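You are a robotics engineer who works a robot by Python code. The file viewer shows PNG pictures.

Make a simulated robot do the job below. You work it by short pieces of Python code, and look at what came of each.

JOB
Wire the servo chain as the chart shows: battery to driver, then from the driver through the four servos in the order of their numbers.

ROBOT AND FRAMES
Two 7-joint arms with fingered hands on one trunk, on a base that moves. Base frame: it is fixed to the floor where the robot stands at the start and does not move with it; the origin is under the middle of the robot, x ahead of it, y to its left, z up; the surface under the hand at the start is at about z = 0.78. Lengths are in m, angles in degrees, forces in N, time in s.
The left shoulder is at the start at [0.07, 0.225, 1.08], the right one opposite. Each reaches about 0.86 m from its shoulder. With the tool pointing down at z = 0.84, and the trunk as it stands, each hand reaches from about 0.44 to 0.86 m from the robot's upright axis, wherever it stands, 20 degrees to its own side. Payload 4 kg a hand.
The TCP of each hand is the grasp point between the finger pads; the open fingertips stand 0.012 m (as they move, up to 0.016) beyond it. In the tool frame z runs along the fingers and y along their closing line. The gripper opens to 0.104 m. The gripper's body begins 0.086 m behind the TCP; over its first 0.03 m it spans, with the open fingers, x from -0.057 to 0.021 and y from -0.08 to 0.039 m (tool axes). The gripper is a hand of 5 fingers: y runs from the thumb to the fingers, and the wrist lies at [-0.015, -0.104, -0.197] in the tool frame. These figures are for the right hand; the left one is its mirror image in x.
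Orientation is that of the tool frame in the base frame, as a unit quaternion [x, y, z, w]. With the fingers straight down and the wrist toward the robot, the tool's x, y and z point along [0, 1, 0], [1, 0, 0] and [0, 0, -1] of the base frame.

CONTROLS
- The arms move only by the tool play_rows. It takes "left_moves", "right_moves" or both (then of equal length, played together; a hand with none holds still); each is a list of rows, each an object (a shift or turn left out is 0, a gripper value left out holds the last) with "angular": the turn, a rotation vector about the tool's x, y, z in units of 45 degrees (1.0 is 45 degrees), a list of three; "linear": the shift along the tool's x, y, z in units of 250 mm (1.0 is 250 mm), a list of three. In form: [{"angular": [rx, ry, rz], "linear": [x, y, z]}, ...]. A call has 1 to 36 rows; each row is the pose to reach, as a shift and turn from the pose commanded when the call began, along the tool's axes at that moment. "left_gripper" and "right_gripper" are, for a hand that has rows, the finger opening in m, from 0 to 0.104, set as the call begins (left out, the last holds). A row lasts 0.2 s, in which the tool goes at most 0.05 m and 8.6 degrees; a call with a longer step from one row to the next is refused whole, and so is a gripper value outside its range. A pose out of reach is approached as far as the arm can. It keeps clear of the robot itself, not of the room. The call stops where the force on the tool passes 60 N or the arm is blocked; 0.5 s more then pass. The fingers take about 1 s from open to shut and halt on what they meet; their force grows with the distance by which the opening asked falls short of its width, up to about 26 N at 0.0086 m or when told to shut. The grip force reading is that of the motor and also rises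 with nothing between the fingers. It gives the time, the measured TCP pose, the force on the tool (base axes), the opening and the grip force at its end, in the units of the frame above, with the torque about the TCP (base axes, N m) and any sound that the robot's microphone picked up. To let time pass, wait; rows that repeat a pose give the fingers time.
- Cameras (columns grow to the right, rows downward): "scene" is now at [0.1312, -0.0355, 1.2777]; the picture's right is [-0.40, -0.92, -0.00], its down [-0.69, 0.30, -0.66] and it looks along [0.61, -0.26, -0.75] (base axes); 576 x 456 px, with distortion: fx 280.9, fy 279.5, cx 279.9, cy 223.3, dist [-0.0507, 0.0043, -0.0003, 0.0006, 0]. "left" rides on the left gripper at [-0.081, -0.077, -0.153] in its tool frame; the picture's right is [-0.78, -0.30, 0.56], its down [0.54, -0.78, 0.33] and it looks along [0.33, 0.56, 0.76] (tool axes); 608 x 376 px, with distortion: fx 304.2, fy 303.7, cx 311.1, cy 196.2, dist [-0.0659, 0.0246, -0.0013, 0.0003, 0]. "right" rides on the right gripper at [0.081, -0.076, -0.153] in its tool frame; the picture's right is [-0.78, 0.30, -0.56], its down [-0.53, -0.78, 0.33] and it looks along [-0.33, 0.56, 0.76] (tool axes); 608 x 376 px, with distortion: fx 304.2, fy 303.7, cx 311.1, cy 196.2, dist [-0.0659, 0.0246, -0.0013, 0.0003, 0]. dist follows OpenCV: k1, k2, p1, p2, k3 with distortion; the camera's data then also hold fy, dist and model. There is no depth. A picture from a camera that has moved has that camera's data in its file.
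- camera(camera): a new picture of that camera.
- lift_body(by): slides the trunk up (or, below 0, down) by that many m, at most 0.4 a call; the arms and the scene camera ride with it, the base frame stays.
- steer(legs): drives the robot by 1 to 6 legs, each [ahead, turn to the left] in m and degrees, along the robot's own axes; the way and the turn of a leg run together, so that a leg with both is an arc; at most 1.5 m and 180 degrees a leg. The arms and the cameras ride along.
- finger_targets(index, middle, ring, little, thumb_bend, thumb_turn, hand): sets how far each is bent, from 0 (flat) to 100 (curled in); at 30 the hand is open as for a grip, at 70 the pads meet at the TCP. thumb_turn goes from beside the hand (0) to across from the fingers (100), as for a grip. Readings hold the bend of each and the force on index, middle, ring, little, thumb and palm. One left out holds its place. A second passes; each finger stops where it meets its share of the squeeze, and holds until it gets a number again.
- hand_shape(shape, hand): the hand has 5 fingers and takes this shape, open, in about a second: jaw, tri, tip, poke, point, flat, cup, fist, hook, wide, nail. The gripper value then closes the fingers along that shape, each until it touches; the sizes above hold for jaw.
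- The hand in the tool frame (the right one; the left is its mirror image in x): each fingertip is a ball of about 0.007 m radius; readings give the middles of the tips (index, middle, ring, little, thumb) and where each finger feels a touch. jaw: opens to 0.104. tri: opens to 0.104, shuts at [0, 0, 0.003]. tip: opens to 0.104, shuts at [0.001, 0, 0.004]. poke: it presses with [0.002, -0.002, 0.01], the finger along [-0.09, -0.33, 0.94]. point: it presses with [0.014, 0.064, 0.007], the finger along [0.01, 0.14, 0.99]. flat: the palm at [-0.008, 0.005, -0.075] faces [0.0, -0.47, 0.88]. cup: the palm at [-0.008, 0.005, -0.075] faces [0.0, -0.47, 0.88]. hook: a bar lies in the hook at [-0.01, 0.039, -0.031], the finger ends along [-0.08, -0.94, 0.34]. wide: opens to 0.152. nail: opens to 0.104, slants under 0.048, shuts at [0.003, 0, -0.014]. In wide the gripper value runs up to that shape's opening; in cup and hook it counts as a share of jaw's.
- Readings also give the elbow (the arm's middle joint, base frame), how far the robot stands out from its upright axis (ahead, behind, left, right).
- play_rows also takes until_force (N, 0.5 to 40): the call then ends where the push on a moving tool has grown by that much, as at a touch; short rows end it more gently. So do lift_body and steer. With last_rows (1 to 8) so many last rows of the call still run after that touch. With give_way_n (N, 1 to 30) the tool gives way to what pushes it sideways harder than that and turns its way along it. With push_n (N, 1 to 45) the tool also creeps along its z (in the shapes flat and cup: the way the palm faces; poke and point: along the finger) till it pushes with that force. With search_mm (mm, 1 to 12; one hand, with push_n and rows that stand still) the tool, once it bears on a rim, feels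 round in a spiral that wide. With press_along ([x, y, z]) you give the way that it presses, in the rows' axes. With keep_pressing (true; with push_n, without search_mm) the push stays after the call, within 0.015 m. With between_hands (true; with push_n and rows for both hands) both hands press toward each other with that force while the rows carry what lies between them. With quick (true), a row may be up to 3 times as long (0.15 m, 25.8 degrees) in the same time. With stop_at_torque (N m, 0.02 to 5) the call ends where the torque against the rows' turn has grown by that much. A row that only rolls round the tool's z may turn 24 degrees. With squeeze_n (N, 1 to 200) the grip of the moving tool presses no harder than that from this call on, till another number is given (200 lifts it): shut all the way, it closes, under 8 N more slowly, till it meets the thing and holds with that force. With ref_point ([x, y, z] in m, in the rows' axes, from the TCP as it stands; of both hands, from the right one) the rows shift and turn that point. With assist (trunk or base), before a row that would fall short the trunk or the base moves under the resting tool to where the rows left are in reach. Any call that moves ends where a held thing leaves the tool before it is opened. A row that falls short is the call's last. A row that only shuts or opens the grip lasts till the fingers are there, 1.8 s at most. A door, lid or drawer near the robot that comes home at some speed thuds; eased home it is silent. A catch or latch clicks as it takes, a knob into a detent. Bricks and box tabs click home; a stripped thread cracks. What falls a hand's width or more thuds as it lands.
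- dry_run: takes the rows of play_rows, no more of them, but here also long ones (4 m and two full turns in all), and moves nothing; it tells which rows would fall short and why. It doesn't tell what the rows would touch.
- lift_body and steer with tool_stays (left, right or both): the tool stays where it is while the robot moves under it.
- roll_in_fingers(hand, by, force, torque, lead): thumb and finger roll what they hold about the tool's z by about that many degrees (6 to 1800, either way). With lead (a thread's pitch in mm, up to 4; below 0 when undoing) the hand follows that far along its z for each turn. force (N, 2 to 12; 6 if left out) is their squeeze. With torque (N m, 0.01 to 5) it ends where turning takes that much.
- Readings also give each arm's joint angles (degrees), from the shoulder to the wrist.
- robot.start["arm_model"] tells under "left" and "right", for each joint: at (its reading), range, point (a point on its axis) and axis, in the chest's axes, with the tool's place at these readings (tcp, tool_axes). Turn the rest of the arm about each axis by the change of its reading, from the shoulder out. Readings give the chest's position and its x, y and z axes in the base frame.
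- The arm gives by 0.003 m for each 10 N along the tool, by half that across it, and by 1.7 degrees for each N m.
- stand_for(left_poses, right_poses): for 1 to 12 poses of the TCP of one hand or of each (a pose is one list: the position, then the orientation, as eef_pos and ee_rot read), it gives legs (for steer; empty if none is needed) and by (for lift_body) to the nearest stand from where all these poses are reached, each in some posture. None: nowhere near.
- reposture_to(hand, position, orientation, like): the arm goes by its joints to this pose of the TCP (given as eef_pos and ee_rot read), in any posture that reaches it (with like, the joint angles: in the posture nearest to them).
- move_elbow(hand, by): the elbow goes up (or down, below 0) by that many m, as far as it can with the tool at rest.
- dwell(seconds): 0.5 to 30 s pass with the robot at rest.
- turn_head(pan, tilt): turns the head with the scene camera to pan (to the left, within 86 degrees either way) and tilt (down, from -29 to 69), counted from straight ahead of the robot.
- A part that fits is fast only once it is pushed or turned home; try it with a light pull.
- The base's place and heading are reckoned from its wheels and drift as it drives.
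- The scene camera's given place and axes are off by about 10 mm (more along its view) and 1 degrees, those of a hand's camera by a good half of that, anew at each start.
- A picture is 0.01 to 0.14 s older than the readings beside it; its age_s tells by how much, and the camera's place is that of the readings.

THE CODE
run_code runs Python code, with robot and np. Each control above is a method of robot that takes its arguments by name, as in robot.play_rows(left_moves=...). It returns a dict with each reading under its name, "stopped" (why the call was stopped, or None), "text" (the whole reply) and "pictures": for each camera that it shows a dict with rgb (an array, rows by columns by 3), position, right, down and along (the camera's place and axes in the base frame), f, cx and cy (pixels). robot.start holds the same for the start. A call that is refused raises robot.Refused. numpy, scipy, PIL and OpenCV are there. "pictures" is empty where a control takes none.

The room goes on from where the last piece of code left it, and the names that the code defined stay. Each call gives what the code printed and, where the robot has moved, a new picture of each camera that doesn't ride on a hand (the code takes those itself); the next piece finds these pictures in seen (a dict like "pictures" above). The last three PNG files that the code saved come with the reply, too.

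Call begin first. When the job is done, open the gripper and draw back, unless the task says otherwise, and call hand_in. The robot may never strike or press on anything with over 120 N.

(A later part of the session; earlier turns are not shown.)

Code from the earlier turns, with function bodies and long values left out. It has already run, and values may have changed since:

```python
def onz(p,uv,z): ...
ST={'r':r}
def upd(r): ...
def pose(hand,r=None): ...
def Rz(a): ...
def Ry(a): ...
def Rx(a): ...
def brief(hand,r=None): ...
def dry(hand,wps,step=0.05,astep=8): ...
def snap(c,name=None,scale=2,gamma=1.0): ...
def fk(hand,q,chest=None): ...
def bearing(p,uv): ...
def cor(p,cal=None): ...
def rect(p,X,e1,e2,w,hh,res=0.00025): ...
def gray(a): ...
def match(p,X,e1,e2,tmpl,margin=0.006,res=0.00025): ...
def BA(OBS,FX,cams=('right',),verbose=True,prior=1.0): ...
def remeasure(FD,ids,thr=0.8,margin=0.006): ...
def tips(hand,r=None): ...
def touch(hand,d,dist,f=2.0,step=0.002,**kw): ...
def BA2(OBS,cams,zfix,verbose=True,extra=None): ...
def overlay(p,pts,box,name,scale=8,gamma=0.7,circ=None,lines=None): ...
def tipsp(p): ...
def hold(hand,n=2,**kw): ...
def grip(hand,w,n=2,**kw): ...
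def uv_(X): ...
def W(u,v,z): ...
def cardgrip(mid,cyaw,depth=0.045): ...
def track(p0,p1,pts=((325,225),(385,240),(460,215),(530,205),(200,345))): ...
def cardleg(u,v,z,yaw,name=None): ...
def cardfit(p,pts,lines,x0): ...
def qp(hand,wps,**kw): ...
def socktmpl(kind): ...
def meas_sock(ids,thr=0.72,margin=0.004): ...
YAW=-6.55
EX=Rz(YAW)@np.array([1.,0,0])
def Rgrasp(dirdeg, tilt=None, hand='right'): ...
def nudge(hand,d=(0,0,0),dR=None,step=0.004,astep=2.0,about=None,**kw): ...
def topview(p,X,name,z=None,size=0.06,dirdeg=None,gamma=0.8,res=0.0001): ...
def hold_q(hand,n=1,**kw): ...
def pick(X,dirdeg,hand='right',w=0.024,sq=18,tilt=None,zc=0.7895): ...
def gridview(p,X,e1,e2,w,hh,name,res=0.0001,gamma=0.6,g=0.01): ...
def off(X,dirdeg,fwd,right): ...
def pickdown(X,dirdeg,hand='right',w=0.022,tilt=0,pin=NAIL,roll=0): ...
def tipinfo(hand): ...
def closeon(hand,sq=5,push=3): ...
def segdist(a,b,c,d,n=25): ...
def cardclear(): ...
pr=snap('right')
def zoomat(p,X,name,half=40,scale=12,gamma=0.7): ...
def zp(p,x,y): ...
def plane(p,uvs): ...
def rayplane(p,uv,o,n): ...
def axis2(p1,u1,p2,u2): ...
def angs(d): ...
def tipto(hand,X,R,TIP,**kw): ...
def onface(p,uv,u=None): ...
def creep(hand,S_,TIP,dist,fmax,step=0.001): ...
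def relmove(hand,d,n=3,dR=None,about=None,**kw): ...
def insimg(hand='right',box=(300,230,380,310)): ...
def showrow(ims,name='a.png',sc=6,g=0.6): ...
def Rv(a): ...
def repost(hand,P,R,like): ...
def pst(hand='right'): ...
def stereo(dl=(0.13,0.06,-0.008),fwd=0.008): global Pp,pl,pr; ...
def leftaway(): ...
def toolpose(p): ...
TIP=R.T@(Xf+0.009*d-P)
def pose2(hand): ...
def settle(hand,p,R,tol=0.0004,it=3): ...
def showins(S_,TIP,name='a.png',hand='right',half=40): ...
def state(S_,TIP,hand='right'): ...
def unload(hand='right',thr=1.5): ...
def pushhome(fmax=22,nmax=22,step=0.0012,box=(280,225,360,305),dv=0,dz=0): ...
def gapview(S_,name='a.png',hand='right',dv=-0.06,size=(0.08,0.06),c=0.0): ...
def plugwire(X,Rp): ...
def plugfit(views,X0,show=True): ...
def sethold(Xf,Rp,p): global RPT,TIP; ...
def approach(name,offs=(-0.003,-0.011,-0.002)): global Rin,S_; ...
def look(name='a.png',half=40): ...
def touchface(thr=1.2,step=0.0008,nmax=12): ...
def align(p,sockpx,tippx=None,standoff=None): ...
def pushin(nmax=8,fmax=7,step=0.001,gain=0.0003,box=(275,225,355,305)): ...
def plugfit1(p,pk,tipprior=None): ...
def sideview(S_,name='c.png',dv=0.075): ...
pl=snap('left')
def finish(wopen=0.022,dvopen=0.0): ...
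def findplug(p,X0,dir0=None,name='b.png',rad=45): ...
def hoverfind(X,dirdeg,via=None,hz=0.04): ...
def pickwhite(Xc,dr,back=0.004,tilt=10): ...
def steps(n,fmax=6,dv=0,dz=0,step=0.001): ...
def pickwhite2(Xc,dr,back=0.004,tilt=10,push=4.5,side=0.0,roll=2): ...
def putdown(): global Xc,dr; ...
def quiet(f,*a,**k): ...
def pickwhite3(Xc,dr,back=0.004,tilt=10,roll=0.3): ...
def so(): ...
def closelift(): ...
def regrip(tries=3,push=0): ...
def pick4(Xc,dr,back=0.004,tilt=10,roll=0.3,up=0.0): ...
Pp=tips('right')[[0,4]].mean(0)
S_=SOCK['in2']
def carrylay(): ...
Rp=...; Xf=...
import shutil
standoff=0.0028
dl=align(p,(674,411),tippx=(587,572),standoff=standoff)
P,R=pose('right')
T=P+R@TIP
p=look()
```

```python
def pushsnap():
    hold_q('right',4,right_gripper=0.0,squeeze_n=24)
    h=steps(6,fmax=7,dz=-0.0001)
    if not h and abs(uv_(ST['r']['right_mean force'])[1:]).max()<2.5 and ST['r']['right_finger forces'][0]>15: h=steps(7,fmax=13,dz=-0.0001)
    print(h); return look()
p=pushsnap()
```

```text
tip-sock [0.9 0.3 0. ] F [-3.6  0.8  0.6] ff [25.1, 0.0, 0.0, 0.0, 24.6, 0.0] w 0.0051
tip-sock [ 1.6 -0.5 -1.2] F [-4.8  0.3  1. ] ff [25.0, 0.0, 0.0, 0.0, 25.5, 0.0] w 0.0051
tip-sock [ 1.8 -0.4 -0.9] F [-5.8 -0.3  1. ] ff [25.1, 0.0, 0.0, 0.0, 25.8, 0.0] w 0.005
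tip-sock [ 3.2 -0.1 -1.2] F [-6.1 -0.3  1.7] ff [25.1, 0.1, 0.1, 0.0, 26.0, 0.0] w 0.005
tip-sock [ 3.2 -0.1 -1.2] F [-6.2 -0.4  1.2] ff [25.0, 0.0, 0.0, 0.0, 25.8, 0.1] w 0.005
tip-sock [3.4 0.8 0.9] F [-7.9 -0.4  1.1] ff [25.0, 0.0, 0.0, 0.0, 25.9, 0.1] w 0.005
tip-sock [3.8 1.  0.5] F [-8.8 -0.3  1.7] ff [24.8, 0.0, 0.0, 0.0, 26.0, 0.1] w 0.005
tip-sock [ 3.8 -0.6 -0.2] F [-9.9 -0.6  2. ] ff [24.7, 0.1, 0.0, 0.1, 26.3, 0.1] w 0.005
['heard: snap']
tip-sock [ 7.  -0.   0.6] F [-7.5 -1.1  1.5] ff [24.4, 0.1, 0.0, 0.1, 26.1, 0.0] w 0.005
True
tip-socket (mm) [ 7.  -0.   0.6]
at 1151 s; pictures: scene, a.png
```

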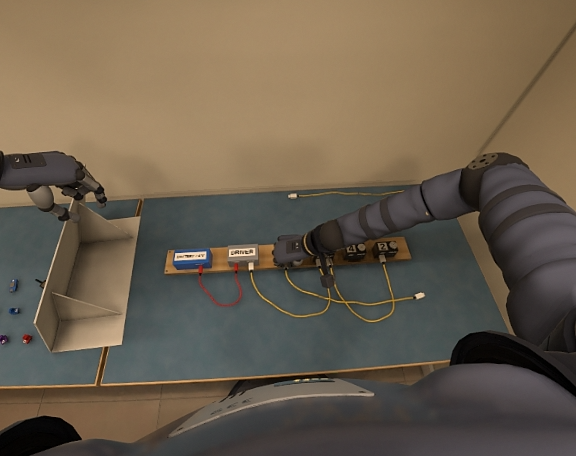

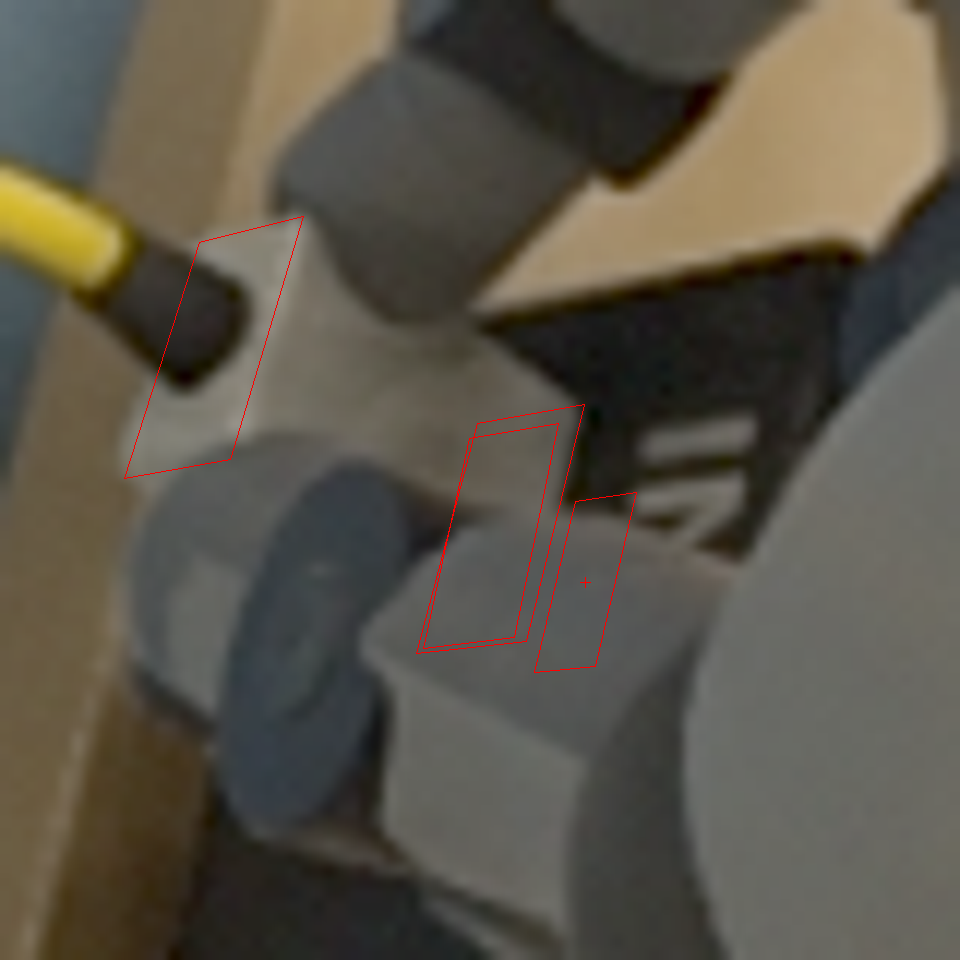

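```python
finish(wopen=0.020,dvopen=0.0)
p,_=gapview(S_,name='c.png',c=-0.06,size=(0.18,0.08))
sp=snap('scene'); X=onz(sp,(420,296),0.777); print(X,uv_(X))
Xc,dr=hoverfind(X,-85,via=[(W(0.45,-0.30,0.95),Rgrasp(-30,10))]); so()
```

```text
pressed [-13.3  -2.    2. ]
unloaded 8 [-0.4 -2.2  0.7] [22.2, 0.0, 0.1, 0.0, 24.4, 0.0]
pull [ 2.4 -2.9 -0. ] [21.7, 0.0, 0.0, 0.0, 24.3, 0.0]
w 0.023 gf 0.2 ff [0.0, 0.1, 0.0, 0.0, 0.0, 0.1] tips [-0.0004, 0.0185, 0.0034] [0.0006, -0.018, 0.0033] z [0.8227 0.8214] F [-0.8, 0.5, 0.4]
[ 0.294  -0.4477  0.777 ] [ 0.3432 -0.4113  0.777 ]
right t 1174.0 pos [0.2918, -0.4497, 0.8298] rot [0.673, 0.734, -0.058, 0.063] F [-0.1, 0.4, -0.7] T [0.0, -0.03, 0.0] w 0.0409 gf 0.0 ff [0.0, 0.0, 0.1, 0.0, 0.0, 0.0] q [36.8, 80.8, -110.1, 105.6, -36.4, -36.3, 116.0] elb [0.1039, -0.5478, 1.3091] chest 1.3692 stopped None
centre [ 0.3448 -0.4034  0.    ] dir -82.4 cost 0.053
stands out [0.522, 0.27, 0.614, 0.614] elbow [ 0.1657 -0.5324  1.3091]
at 1174 s; pictures: scene, c.png, a.png, b.png
```

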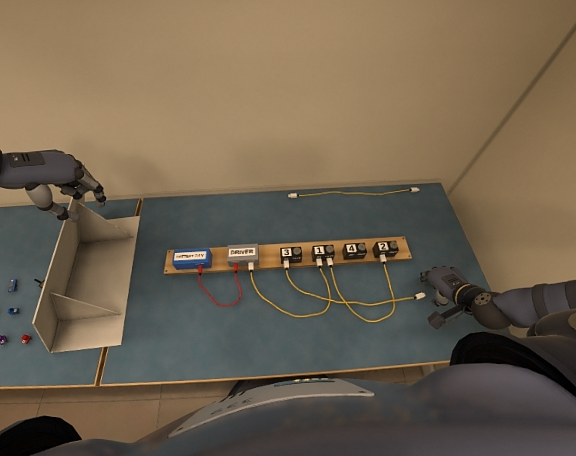

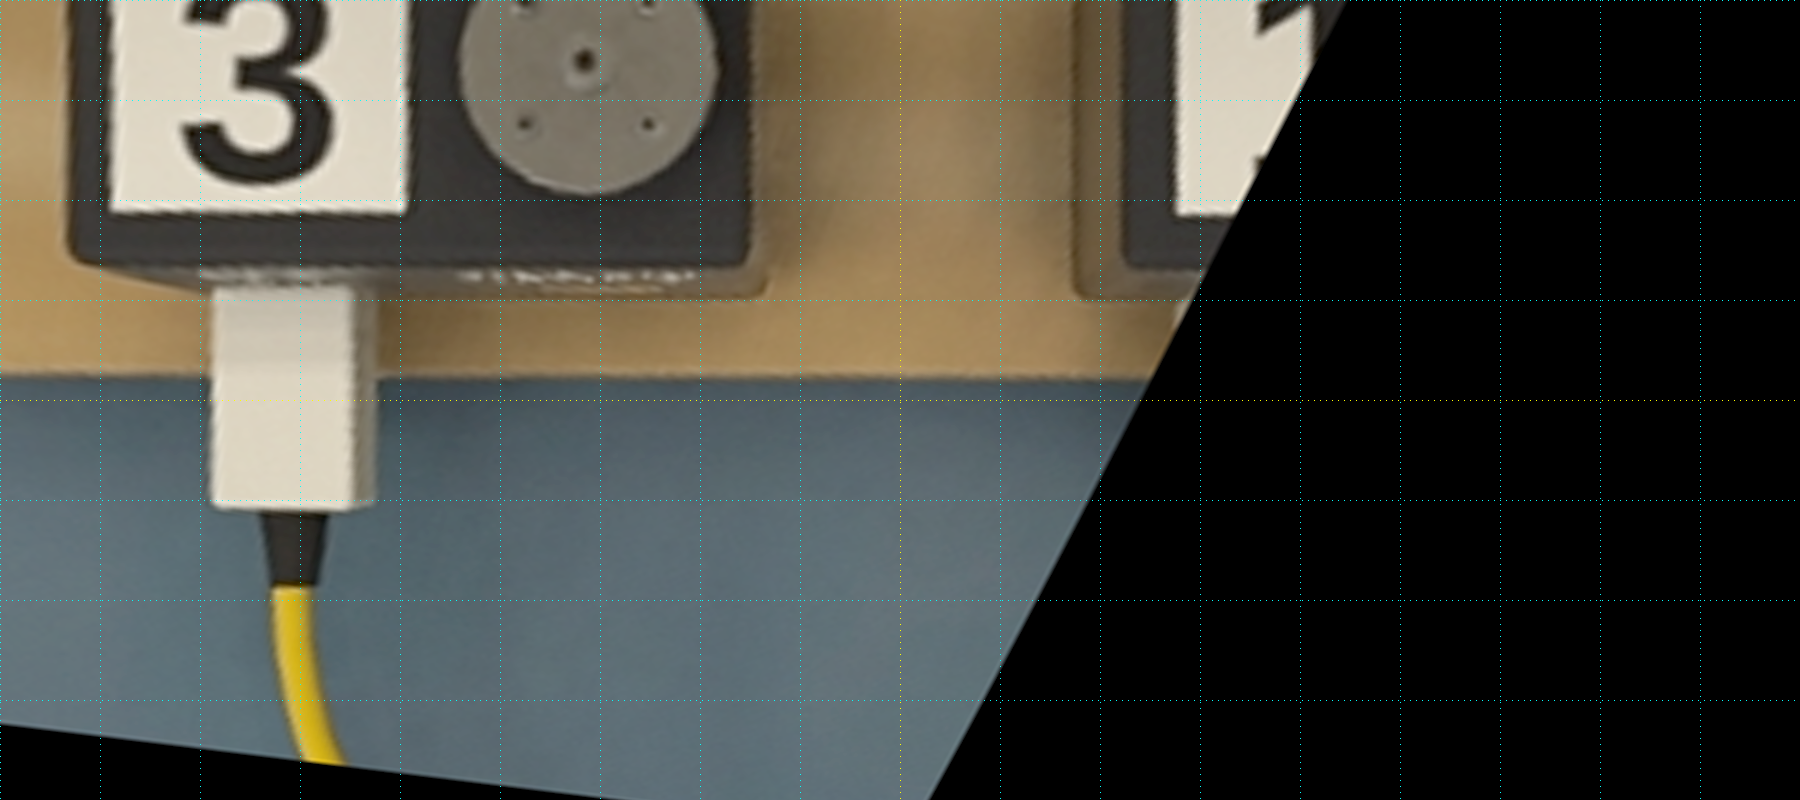

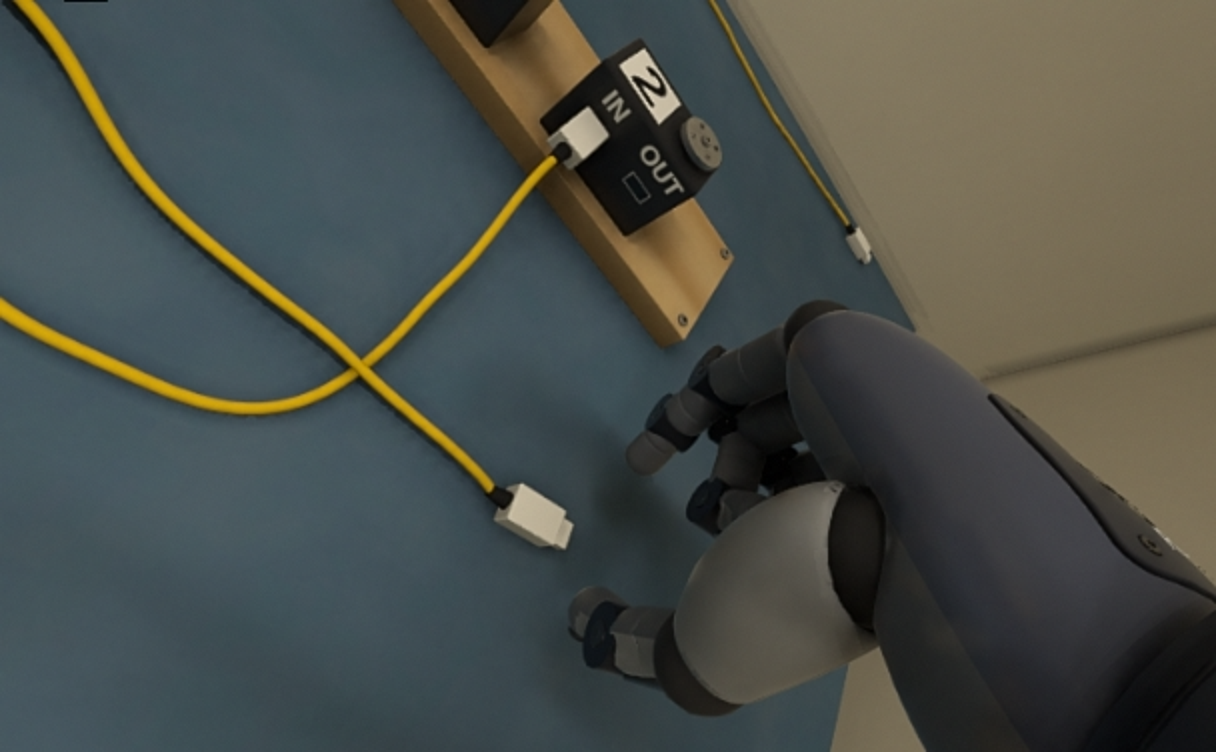

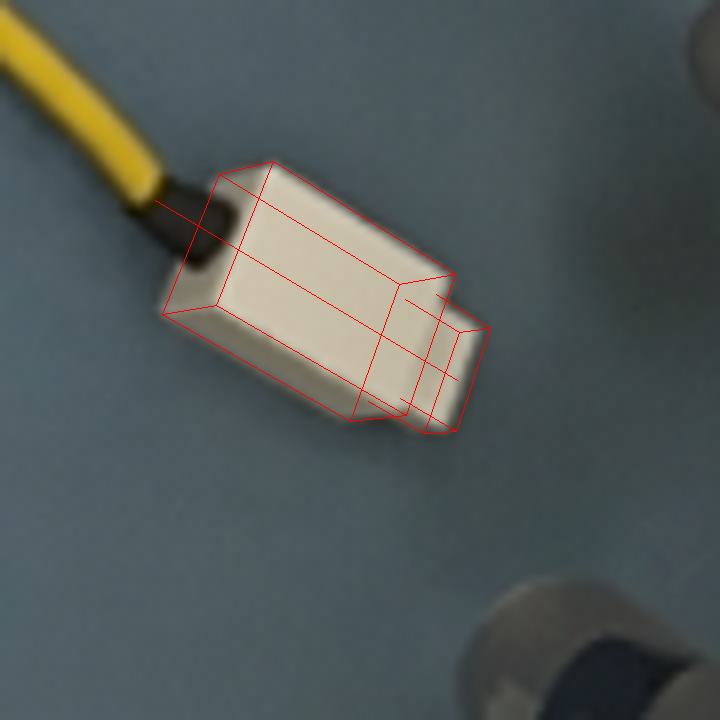

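```python
ok=pick4(Xc,dr,back=0.0045); print(ok)
if not ok: regrip(3)
```

```text
touch at [[0.31435659615307715, -0.43269956812092614, 0.7902988203303075], [0.2771495549246211, -0.43886566721318027, 0.7905543687767426]] [0.0, 0.1, 0.1, 0.0, 0.4, 0.1] True
rest force [-0.14, -0.1, 1.1] [0.0, 0.0, 0.0, 0.0, 0.9, 0.0]
w 0.0102 gf 6.5 ff [5.4, 0.0, 0.0, 0.1, 5.2, 0.0] tips [0.0009, 0.0123, 0.0035] [-0.0002, -0.0116, 0.0024] z [0.7903 0.7914] F [0.5, 0.1, 0.7]
w 0.0102 gf 5.9 ff [5.2, 0.1, 0.0, 0.0, 5.2, 0.0] tips [0.0009, 0.0123, 0.0035] [-0.0002, -0.0116, 0.0024] z [0.7928 0.7939] F [0.6, 0.6, -0.2]
w 0.0084 gf 20.1 ff [18.7, 0.1, 0.0, 0.0, 18.7, 0.0] tips [0.0005, 0.0113, 0.0026] [0.0, -0.0122, 0.0028] z [0.8001 0.7998] F [-1.0, 0.4, 0.2]
True
at 1192 s; pictures: scene, c.png
```

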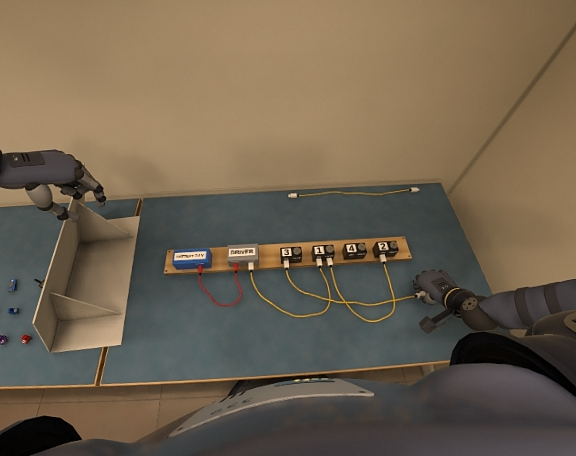

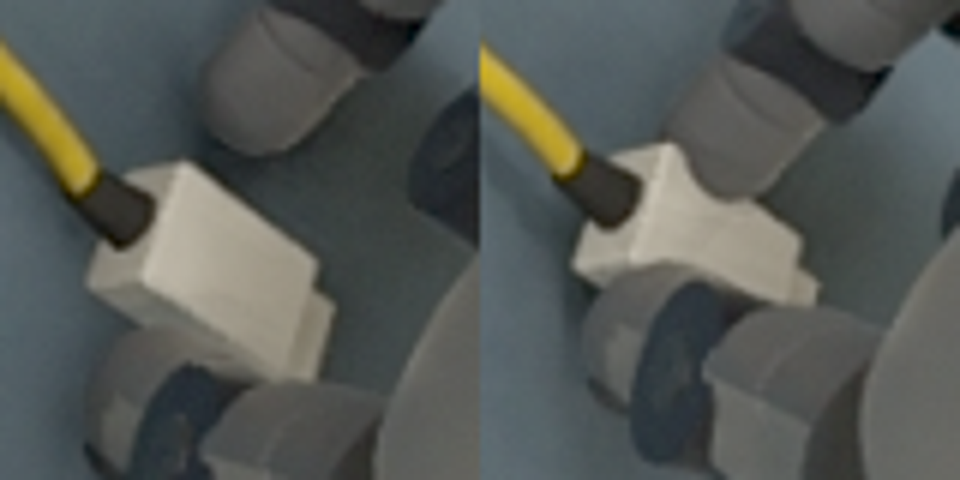

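```python
wps=[(W(0.345,-0.37,0.85),None),(W(0.355,-0.31,0.885),Rgrasp(-45,9)),(W(0.365,-0.245,0.895),Rgrasp(YAW,8))]
r=dry('right',wps)
if 'every row' in r['text']:
    qp('right',wps,step=0.01,astep=4); brief('right'); so()
    stereo(dl=(0.125,0.075,-0.015),fwd=0.005)
```

```text
every row is in reach
right fingertips at the last pose, as now bent (base frame): [[0.336, -0.274, 0.892], [0.335, -0.287, 0.955], [0.35, -0.291, 0.964], [0.361, -0.293, 0.971], [0.334, -0.297, 0.892]]
right t 1197.2 pos [0.3357, -0.2862, 0.8967] rot [0.059, 0.996, -0.005, 0.07] F [0.3, -0.6, -0.6] T [0.0, 0.01, 0.04] w 0.0087 gf 19.9 ff [18.5, 0.0, 0.0, 0.0, 18.5, 0.0] q [88.6, 68.4, -147.7, 110.0, -30.7, 9.2, 64.9] elb [0.1998, -0.5293, 1.3505] chest 1.3691 stopped None
stands out [0.522, 0.27, 0.615, 0.604] elbow [ 0.2589 -0.5031  1.3505]
>> left hand out of reach, approached as far as the arm can: row 9 (row 9: the arm would meet the robot's body; short by 0.003 m and 0.0 degrees) | left joints allow a turn about the tool's z of: [0.0, -70.0]
left t 1202.8 pos [0.469, -0.2227, 0.8804] rot [0.954, -0.052, -0.019, 0.294] F [-0.1, 0.4, 0.5] T [-0.03, -0.02, -0.04] w 0.0328 gf 0.1 ff [0.1, 0.0, 0.0, 0.1, 0.0, 0.0] q [44.8, -14.4, -71.7, 19.7, 134.9, -52.5, -114.9] elb [0.2956, 0.1256, 1.1541] chest 1.3742 stopped None

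card clear 0.284 0.283
at 1203 s; pictures: scene, a.png, b.png, c.png
```

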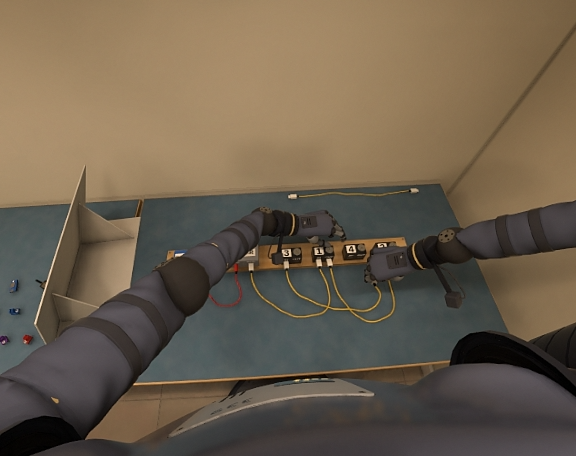

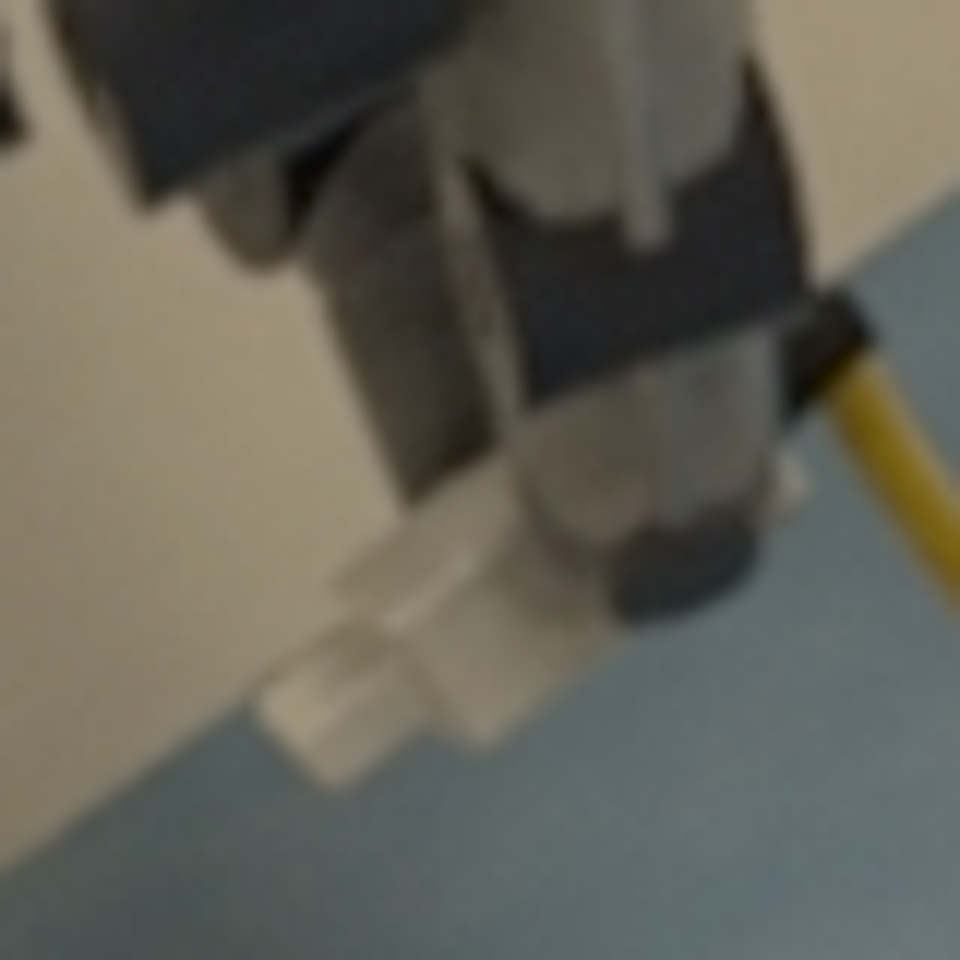

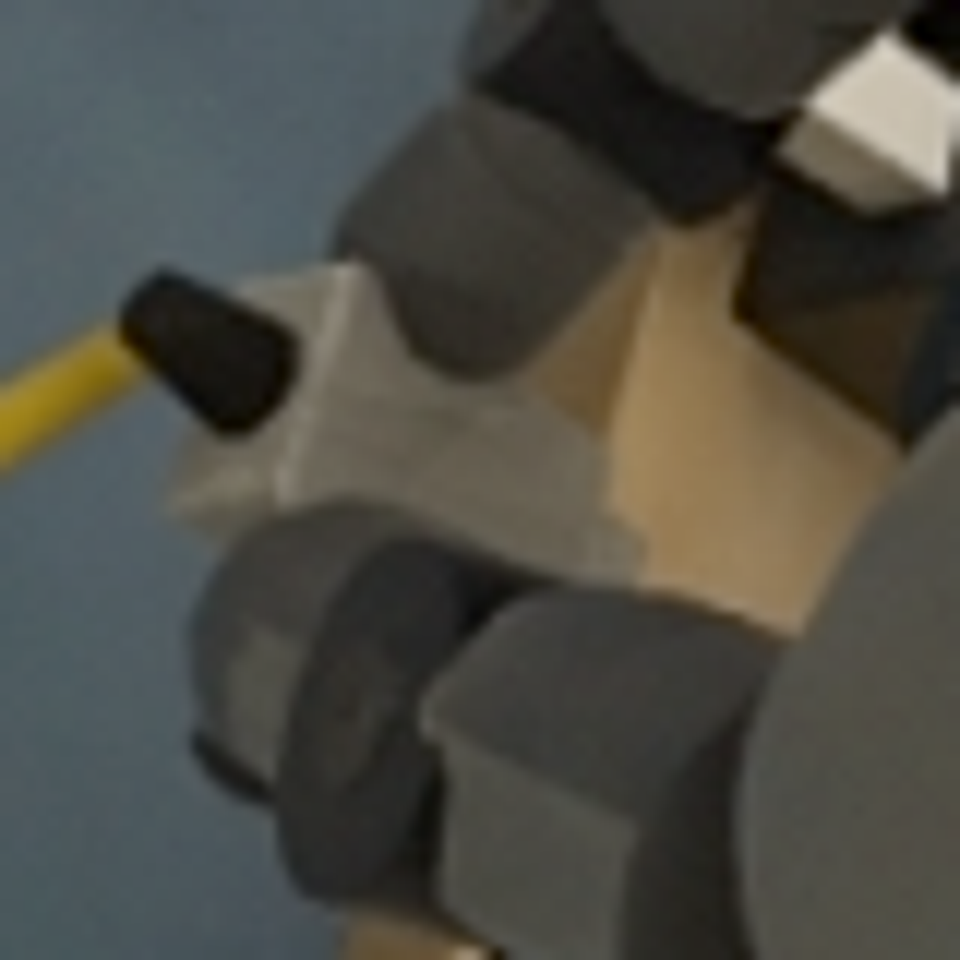

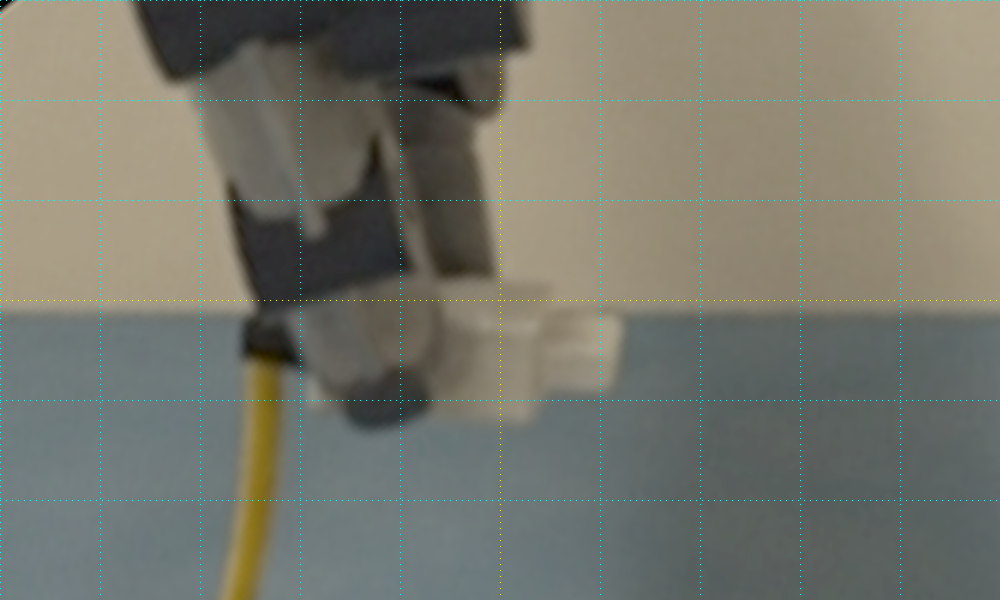

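```python
Xf,Rp=plugfit([(pr,dict(rtl=(352,262), rtr=(283,490), rbr=(163,505), rbl=(233,285), ftl=(613,450), Ttl=(650,545), relief=(140,300))),(pl,dict(ftr=(325,585), ftl=(388,630), fbl=(478,757), Ttr=(252,705), Tbl=(335,797), rbl=(808,500), relief=(852,315)))],Pp+0.015*EX)
sethold(Xf,Rp,pr); shutil.copy('a.png','b.png'); leftaway()
qp('right',[(W(0.375,-0.345,0.88),None)],step=0.01)
p=approach('out2'); so()
```

```text
front [ 0.3799 -0.2466  0.8879] yaw,pitch(up),roll [-0.9 -3.  -4. ] off [ 0.8 -0.1  1. ] rms px 0.64
TIP [-0.0203  0.      0.0104]
right t 1217.4 pos [0.3994, -0.4018, 0.8248] rot [0.055, 0.993, 0.028, 0.097] F [0.6, 0.1, -0.4] T [-0.02, 0.03, 0.02] w 0.0087 gf 19.4 ff [18.4, 0.1, 0.0, 0.0, 18.3, 0.1] q [51.6, 64.3, -109.8, 69.0, -12.2, 39.0, 35.6] elb [0.1925, -0.5122, 1.271] chest 1.3754 stopped None
tip-socket (mm) [-3.  -9.5 -1.4]
stands out [0.518, 0.27, 0.615, 0.581] elbow [ 0.2497 -0.4869  1.271 ]
at 1217 s; pictures: scene, b.png, a.png
```

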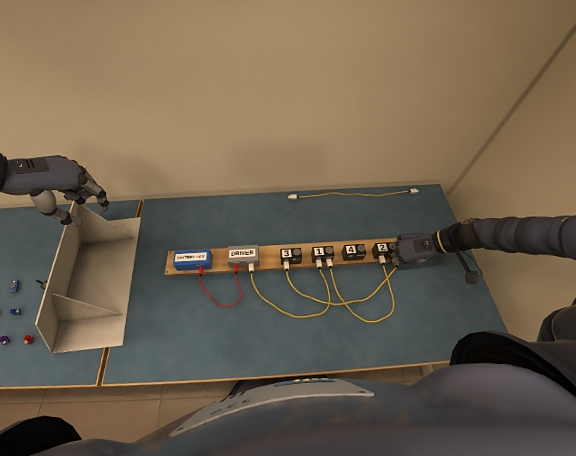

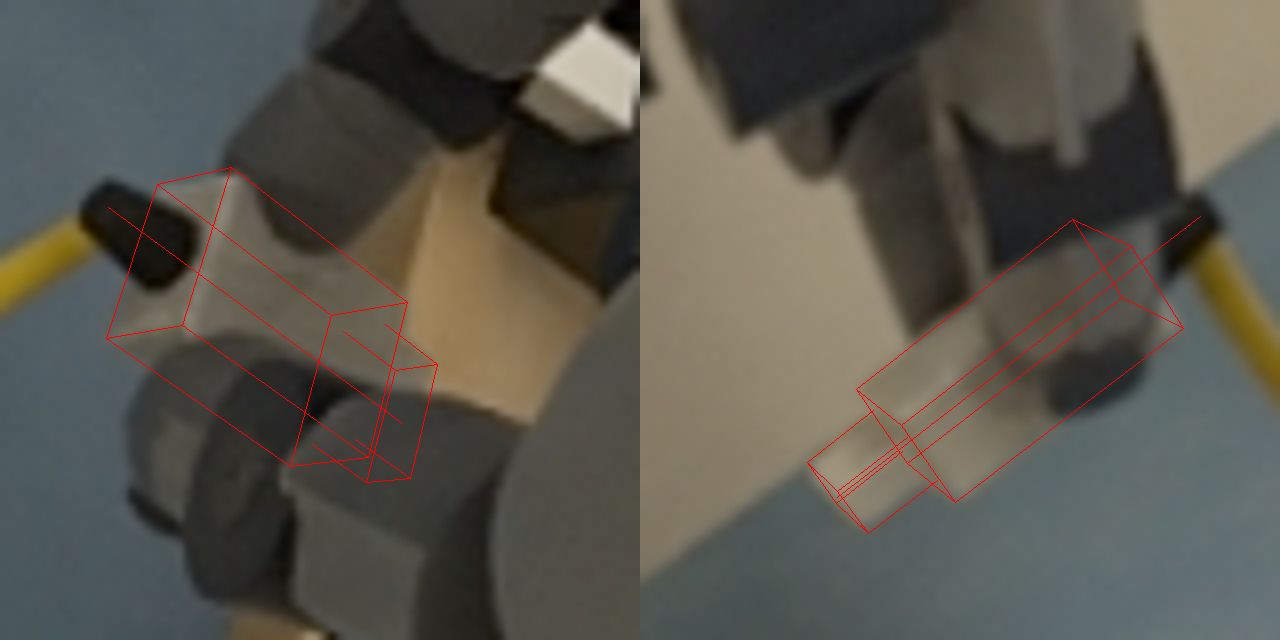

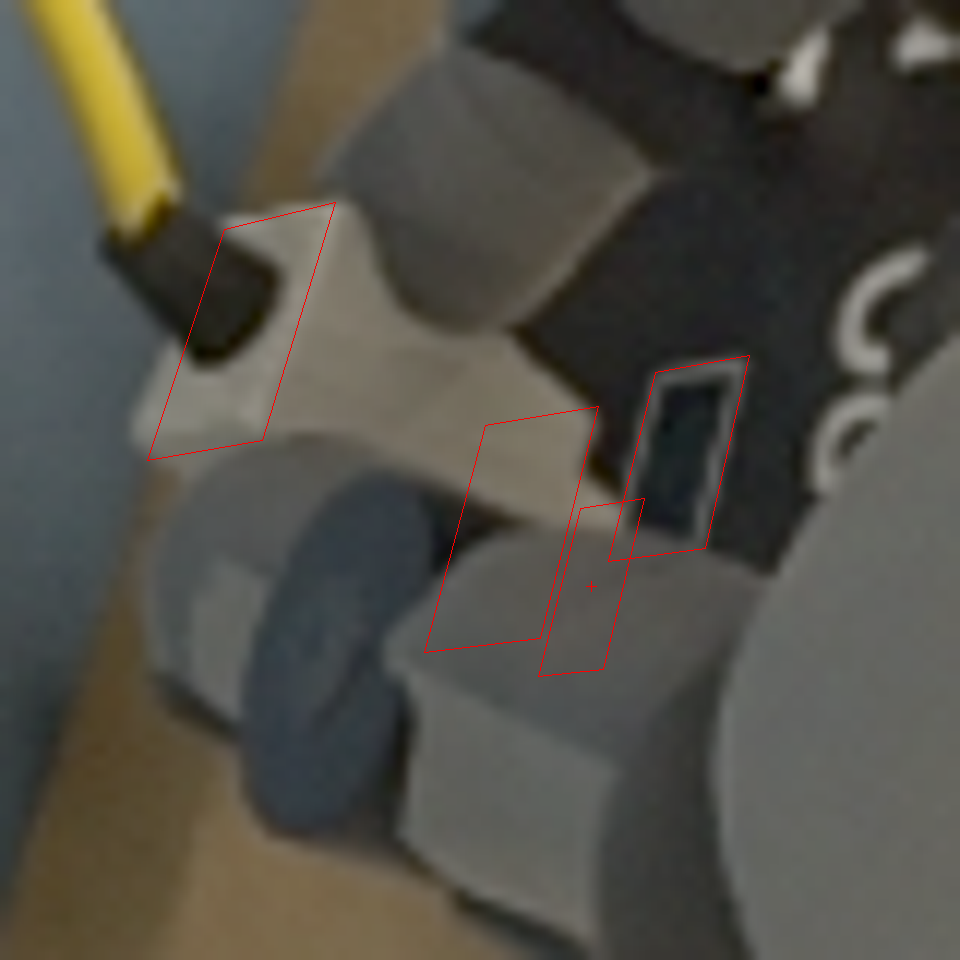

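```python
Xf2,Rp2=plugfit1(p,dict(rtl=(342,202), rbl=(225,218), rbr=(130,437), rtr=(252,428), ftl=(592,412), Ttl=(630,503), relief=(135,222)))
tipinfo('right')
```

```text
front-sock [-11.2 -10.2  -1.4] yaw,pitch(up),roll [-2.2 -1.1  2.4] rms 0.6
w 0.0087 gf 19.4 ff [18.4, 0.1, 0.0, 0.0, 18.3, 0.1] tips [0.0005, 0.0113, 0.0026] [0.0021, -0.0123, 0.0029] z [0.8229 0.8207] F [0.6, 0.1, -0.4]
at 1217 s; pictures: a.png
```

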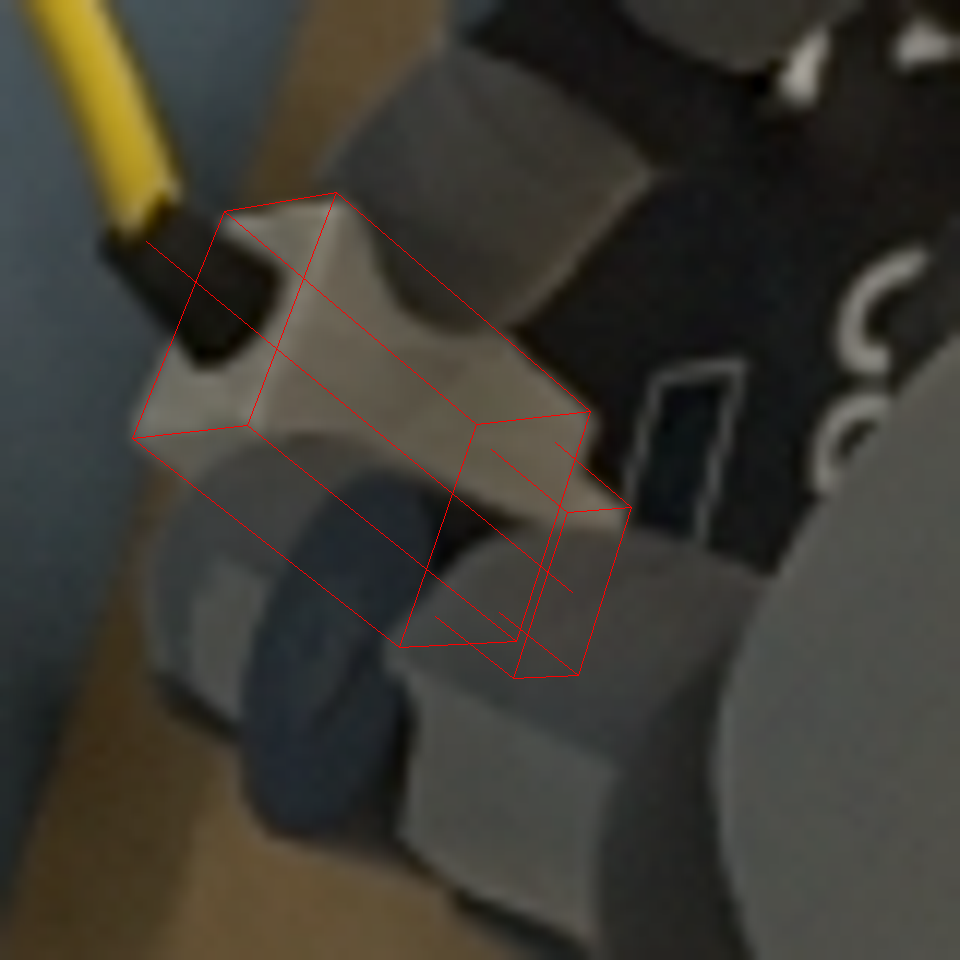

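```python
sethold(Xf2,Rp2,p)
dl=align(p,(678,462))
P,R=pose('right'); T=P+R@TIP
relmove('right',W(0.0005,dl[1]/2,dl[2]),dR=Rz(1.5)@Rz(YAW)@Rx(-1.5)@Ry(-1.0)@Rz(-YAW),about=T); relmove('right',W(0,dl[1]/2,0)); hold_q('right',3); state(S_,TIP); p=look()
```

```text
TIP [-0.0191 -0.0009  0.0102]
offset mm [ 4.2 10.2  1.5]
tip-sock [-2.5 -0.7 -1.5] F [-0.2  0.4  0.1] ff [18.9, 0.0, 0.0, 0.1, 19.0, 0.0] w 0.0087
tip-socket (mm) [-2.5 -0.7 -1.5]
at 1220 s; pictures: scene, a.png
```

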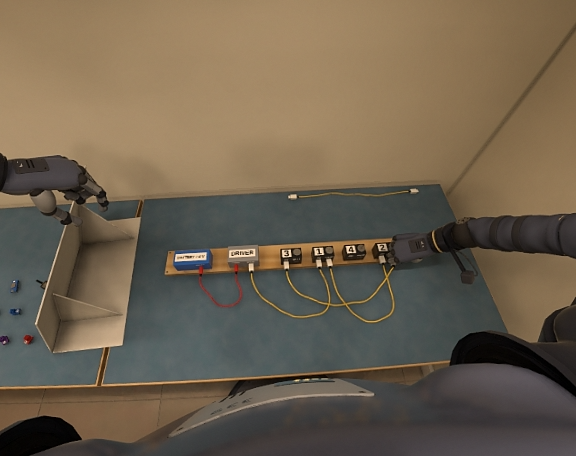

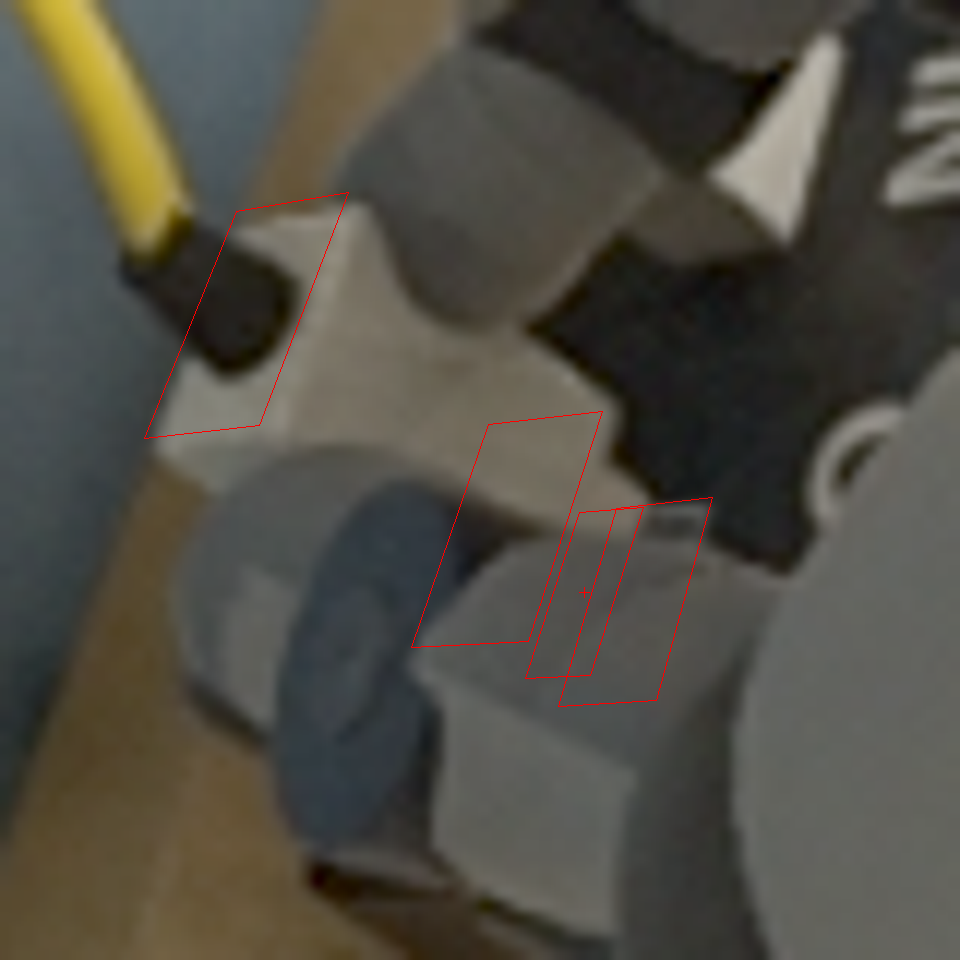

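```python
relmove('right',W(0,0,0.0003)); steps(8,fmax=3); p=look()
```

```text
tip-sock [-2.8 -0.6 -0.6] F [-0.1  0.1  0. ] ff [18.7, 0.0, 0.1, 0.0, 18.9, 0.0] w 0.0087
tip-sock [-0.8 -0.  -1.3] F [ 0.1 -0.3  0. ] ff [19.1, 0.0, 0.0, 0.0, 19.1, 0.0] w 0.0087
tip-sock [-2.1 -0.9 -0.8] F [-1.7 -0.   0.1] ff [19.7, 0.0, 0.1, 0.0, 19.3, 0.0] w 0.0087
tip-sock [-1.6 -0.  -0.6] F [-3.6  0.   0.7] ff [20.3, 0.1, 0.1, 0.1, 19.7, 0.0] w 0.0088
tip-socket (mm) [-1.6 -0.  -0.6]
at 1224 s; pictures: scene, a.png
```

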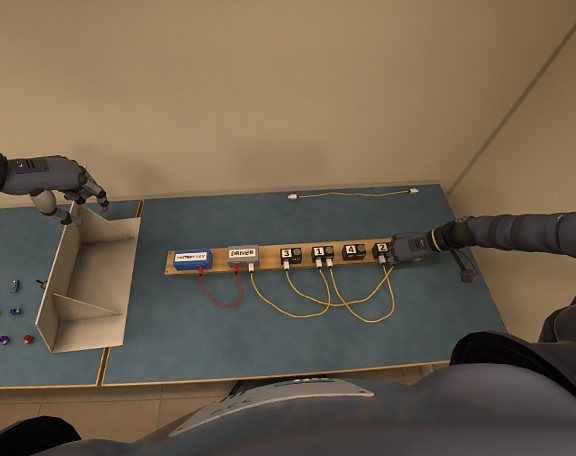

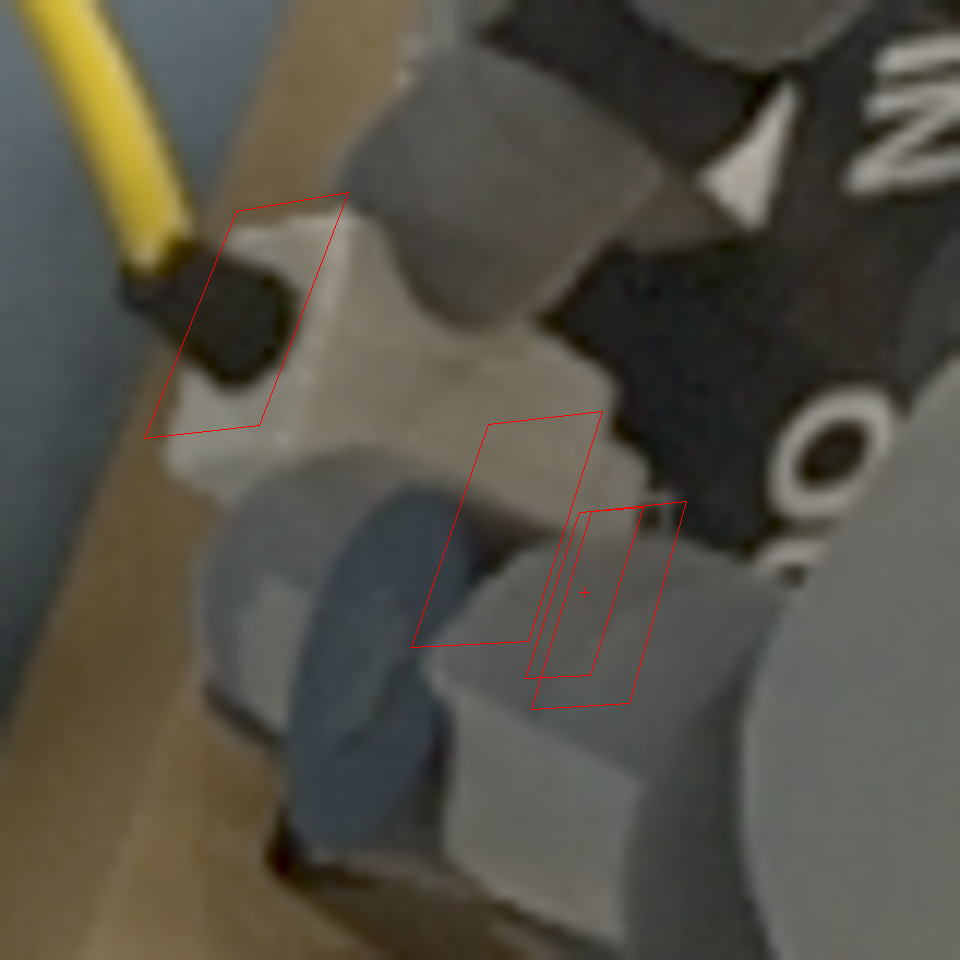

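```python
relmove('right',W(-0.004,0,0),n=4); hold_q('right',3); state(S_,TIP); p=look()
```

```text
tip-sock [-3.6 -1.2 -0.6] F [0.4 0.1 0.3] ff [19.5, 0.0, 0.1, 0.0, 19.5, 0.0] w 0.0088
tip-socket (mm) [-3.6 -1.2 -0.6]
at 1226 s; pictures: scene, a.png
```

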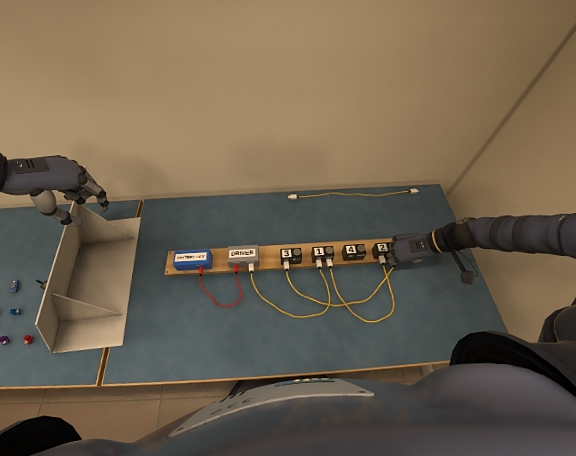

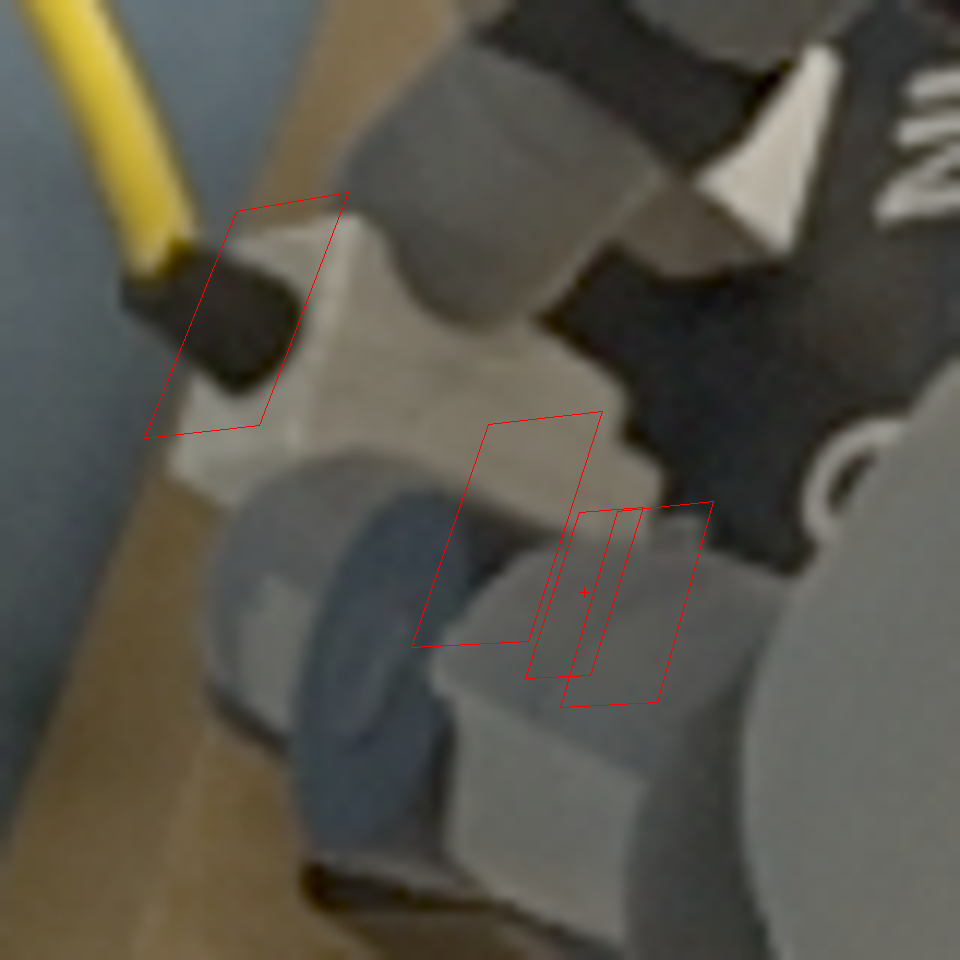

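```python
Xf2,Rp2=plugfit1(p,dict(rtl=(355,215), rbl=(237,240), rbr=(168,470), rtr=(295,450), ftl=(625,388), Ttl=(665,467), relief=(150,280)))
shutil.copy('a.png','b.png'); tipinfo('right'); print(ST['r'].get('right_touch'))
upd(robot.dwell(seconds=3)); tipinfo('right'); p2=look()
```

```text
front-sock [-9.2  0.7 -0. ] yaw,pitch(up),roll [ 5.6  1.2 -1.6] rms 0.54
w 0.0088 gf 20.3 ff [19.5, 0.0, 0.1, 0.0, 19.5, 0.0] tips [0.0005, 0.0113, 0.0026] [-0.0013, -0.0124, 0.0027] z [0.8212 0.8206] F [0.4, -0.6, 0.2]
[[0.0009, 0.0067, 0.0028], None, None, None, [-0.0005, -0.007, 0.0024]]
w 0.0089 gf 20.1 ff [19.7, 0.1, 0.0, 0.1, 19.7, 0.0] tips [0.0005, 0.0113, 0.0026] [0.0, -0.012, 0.0026] z [0.8212 0.8204] F [0.0, -0.9, 1.0]
tip-socket (mm) [-3.5 -1.1 -0.6]
at 1229 s; pictures: scene, b.png, a.png
```

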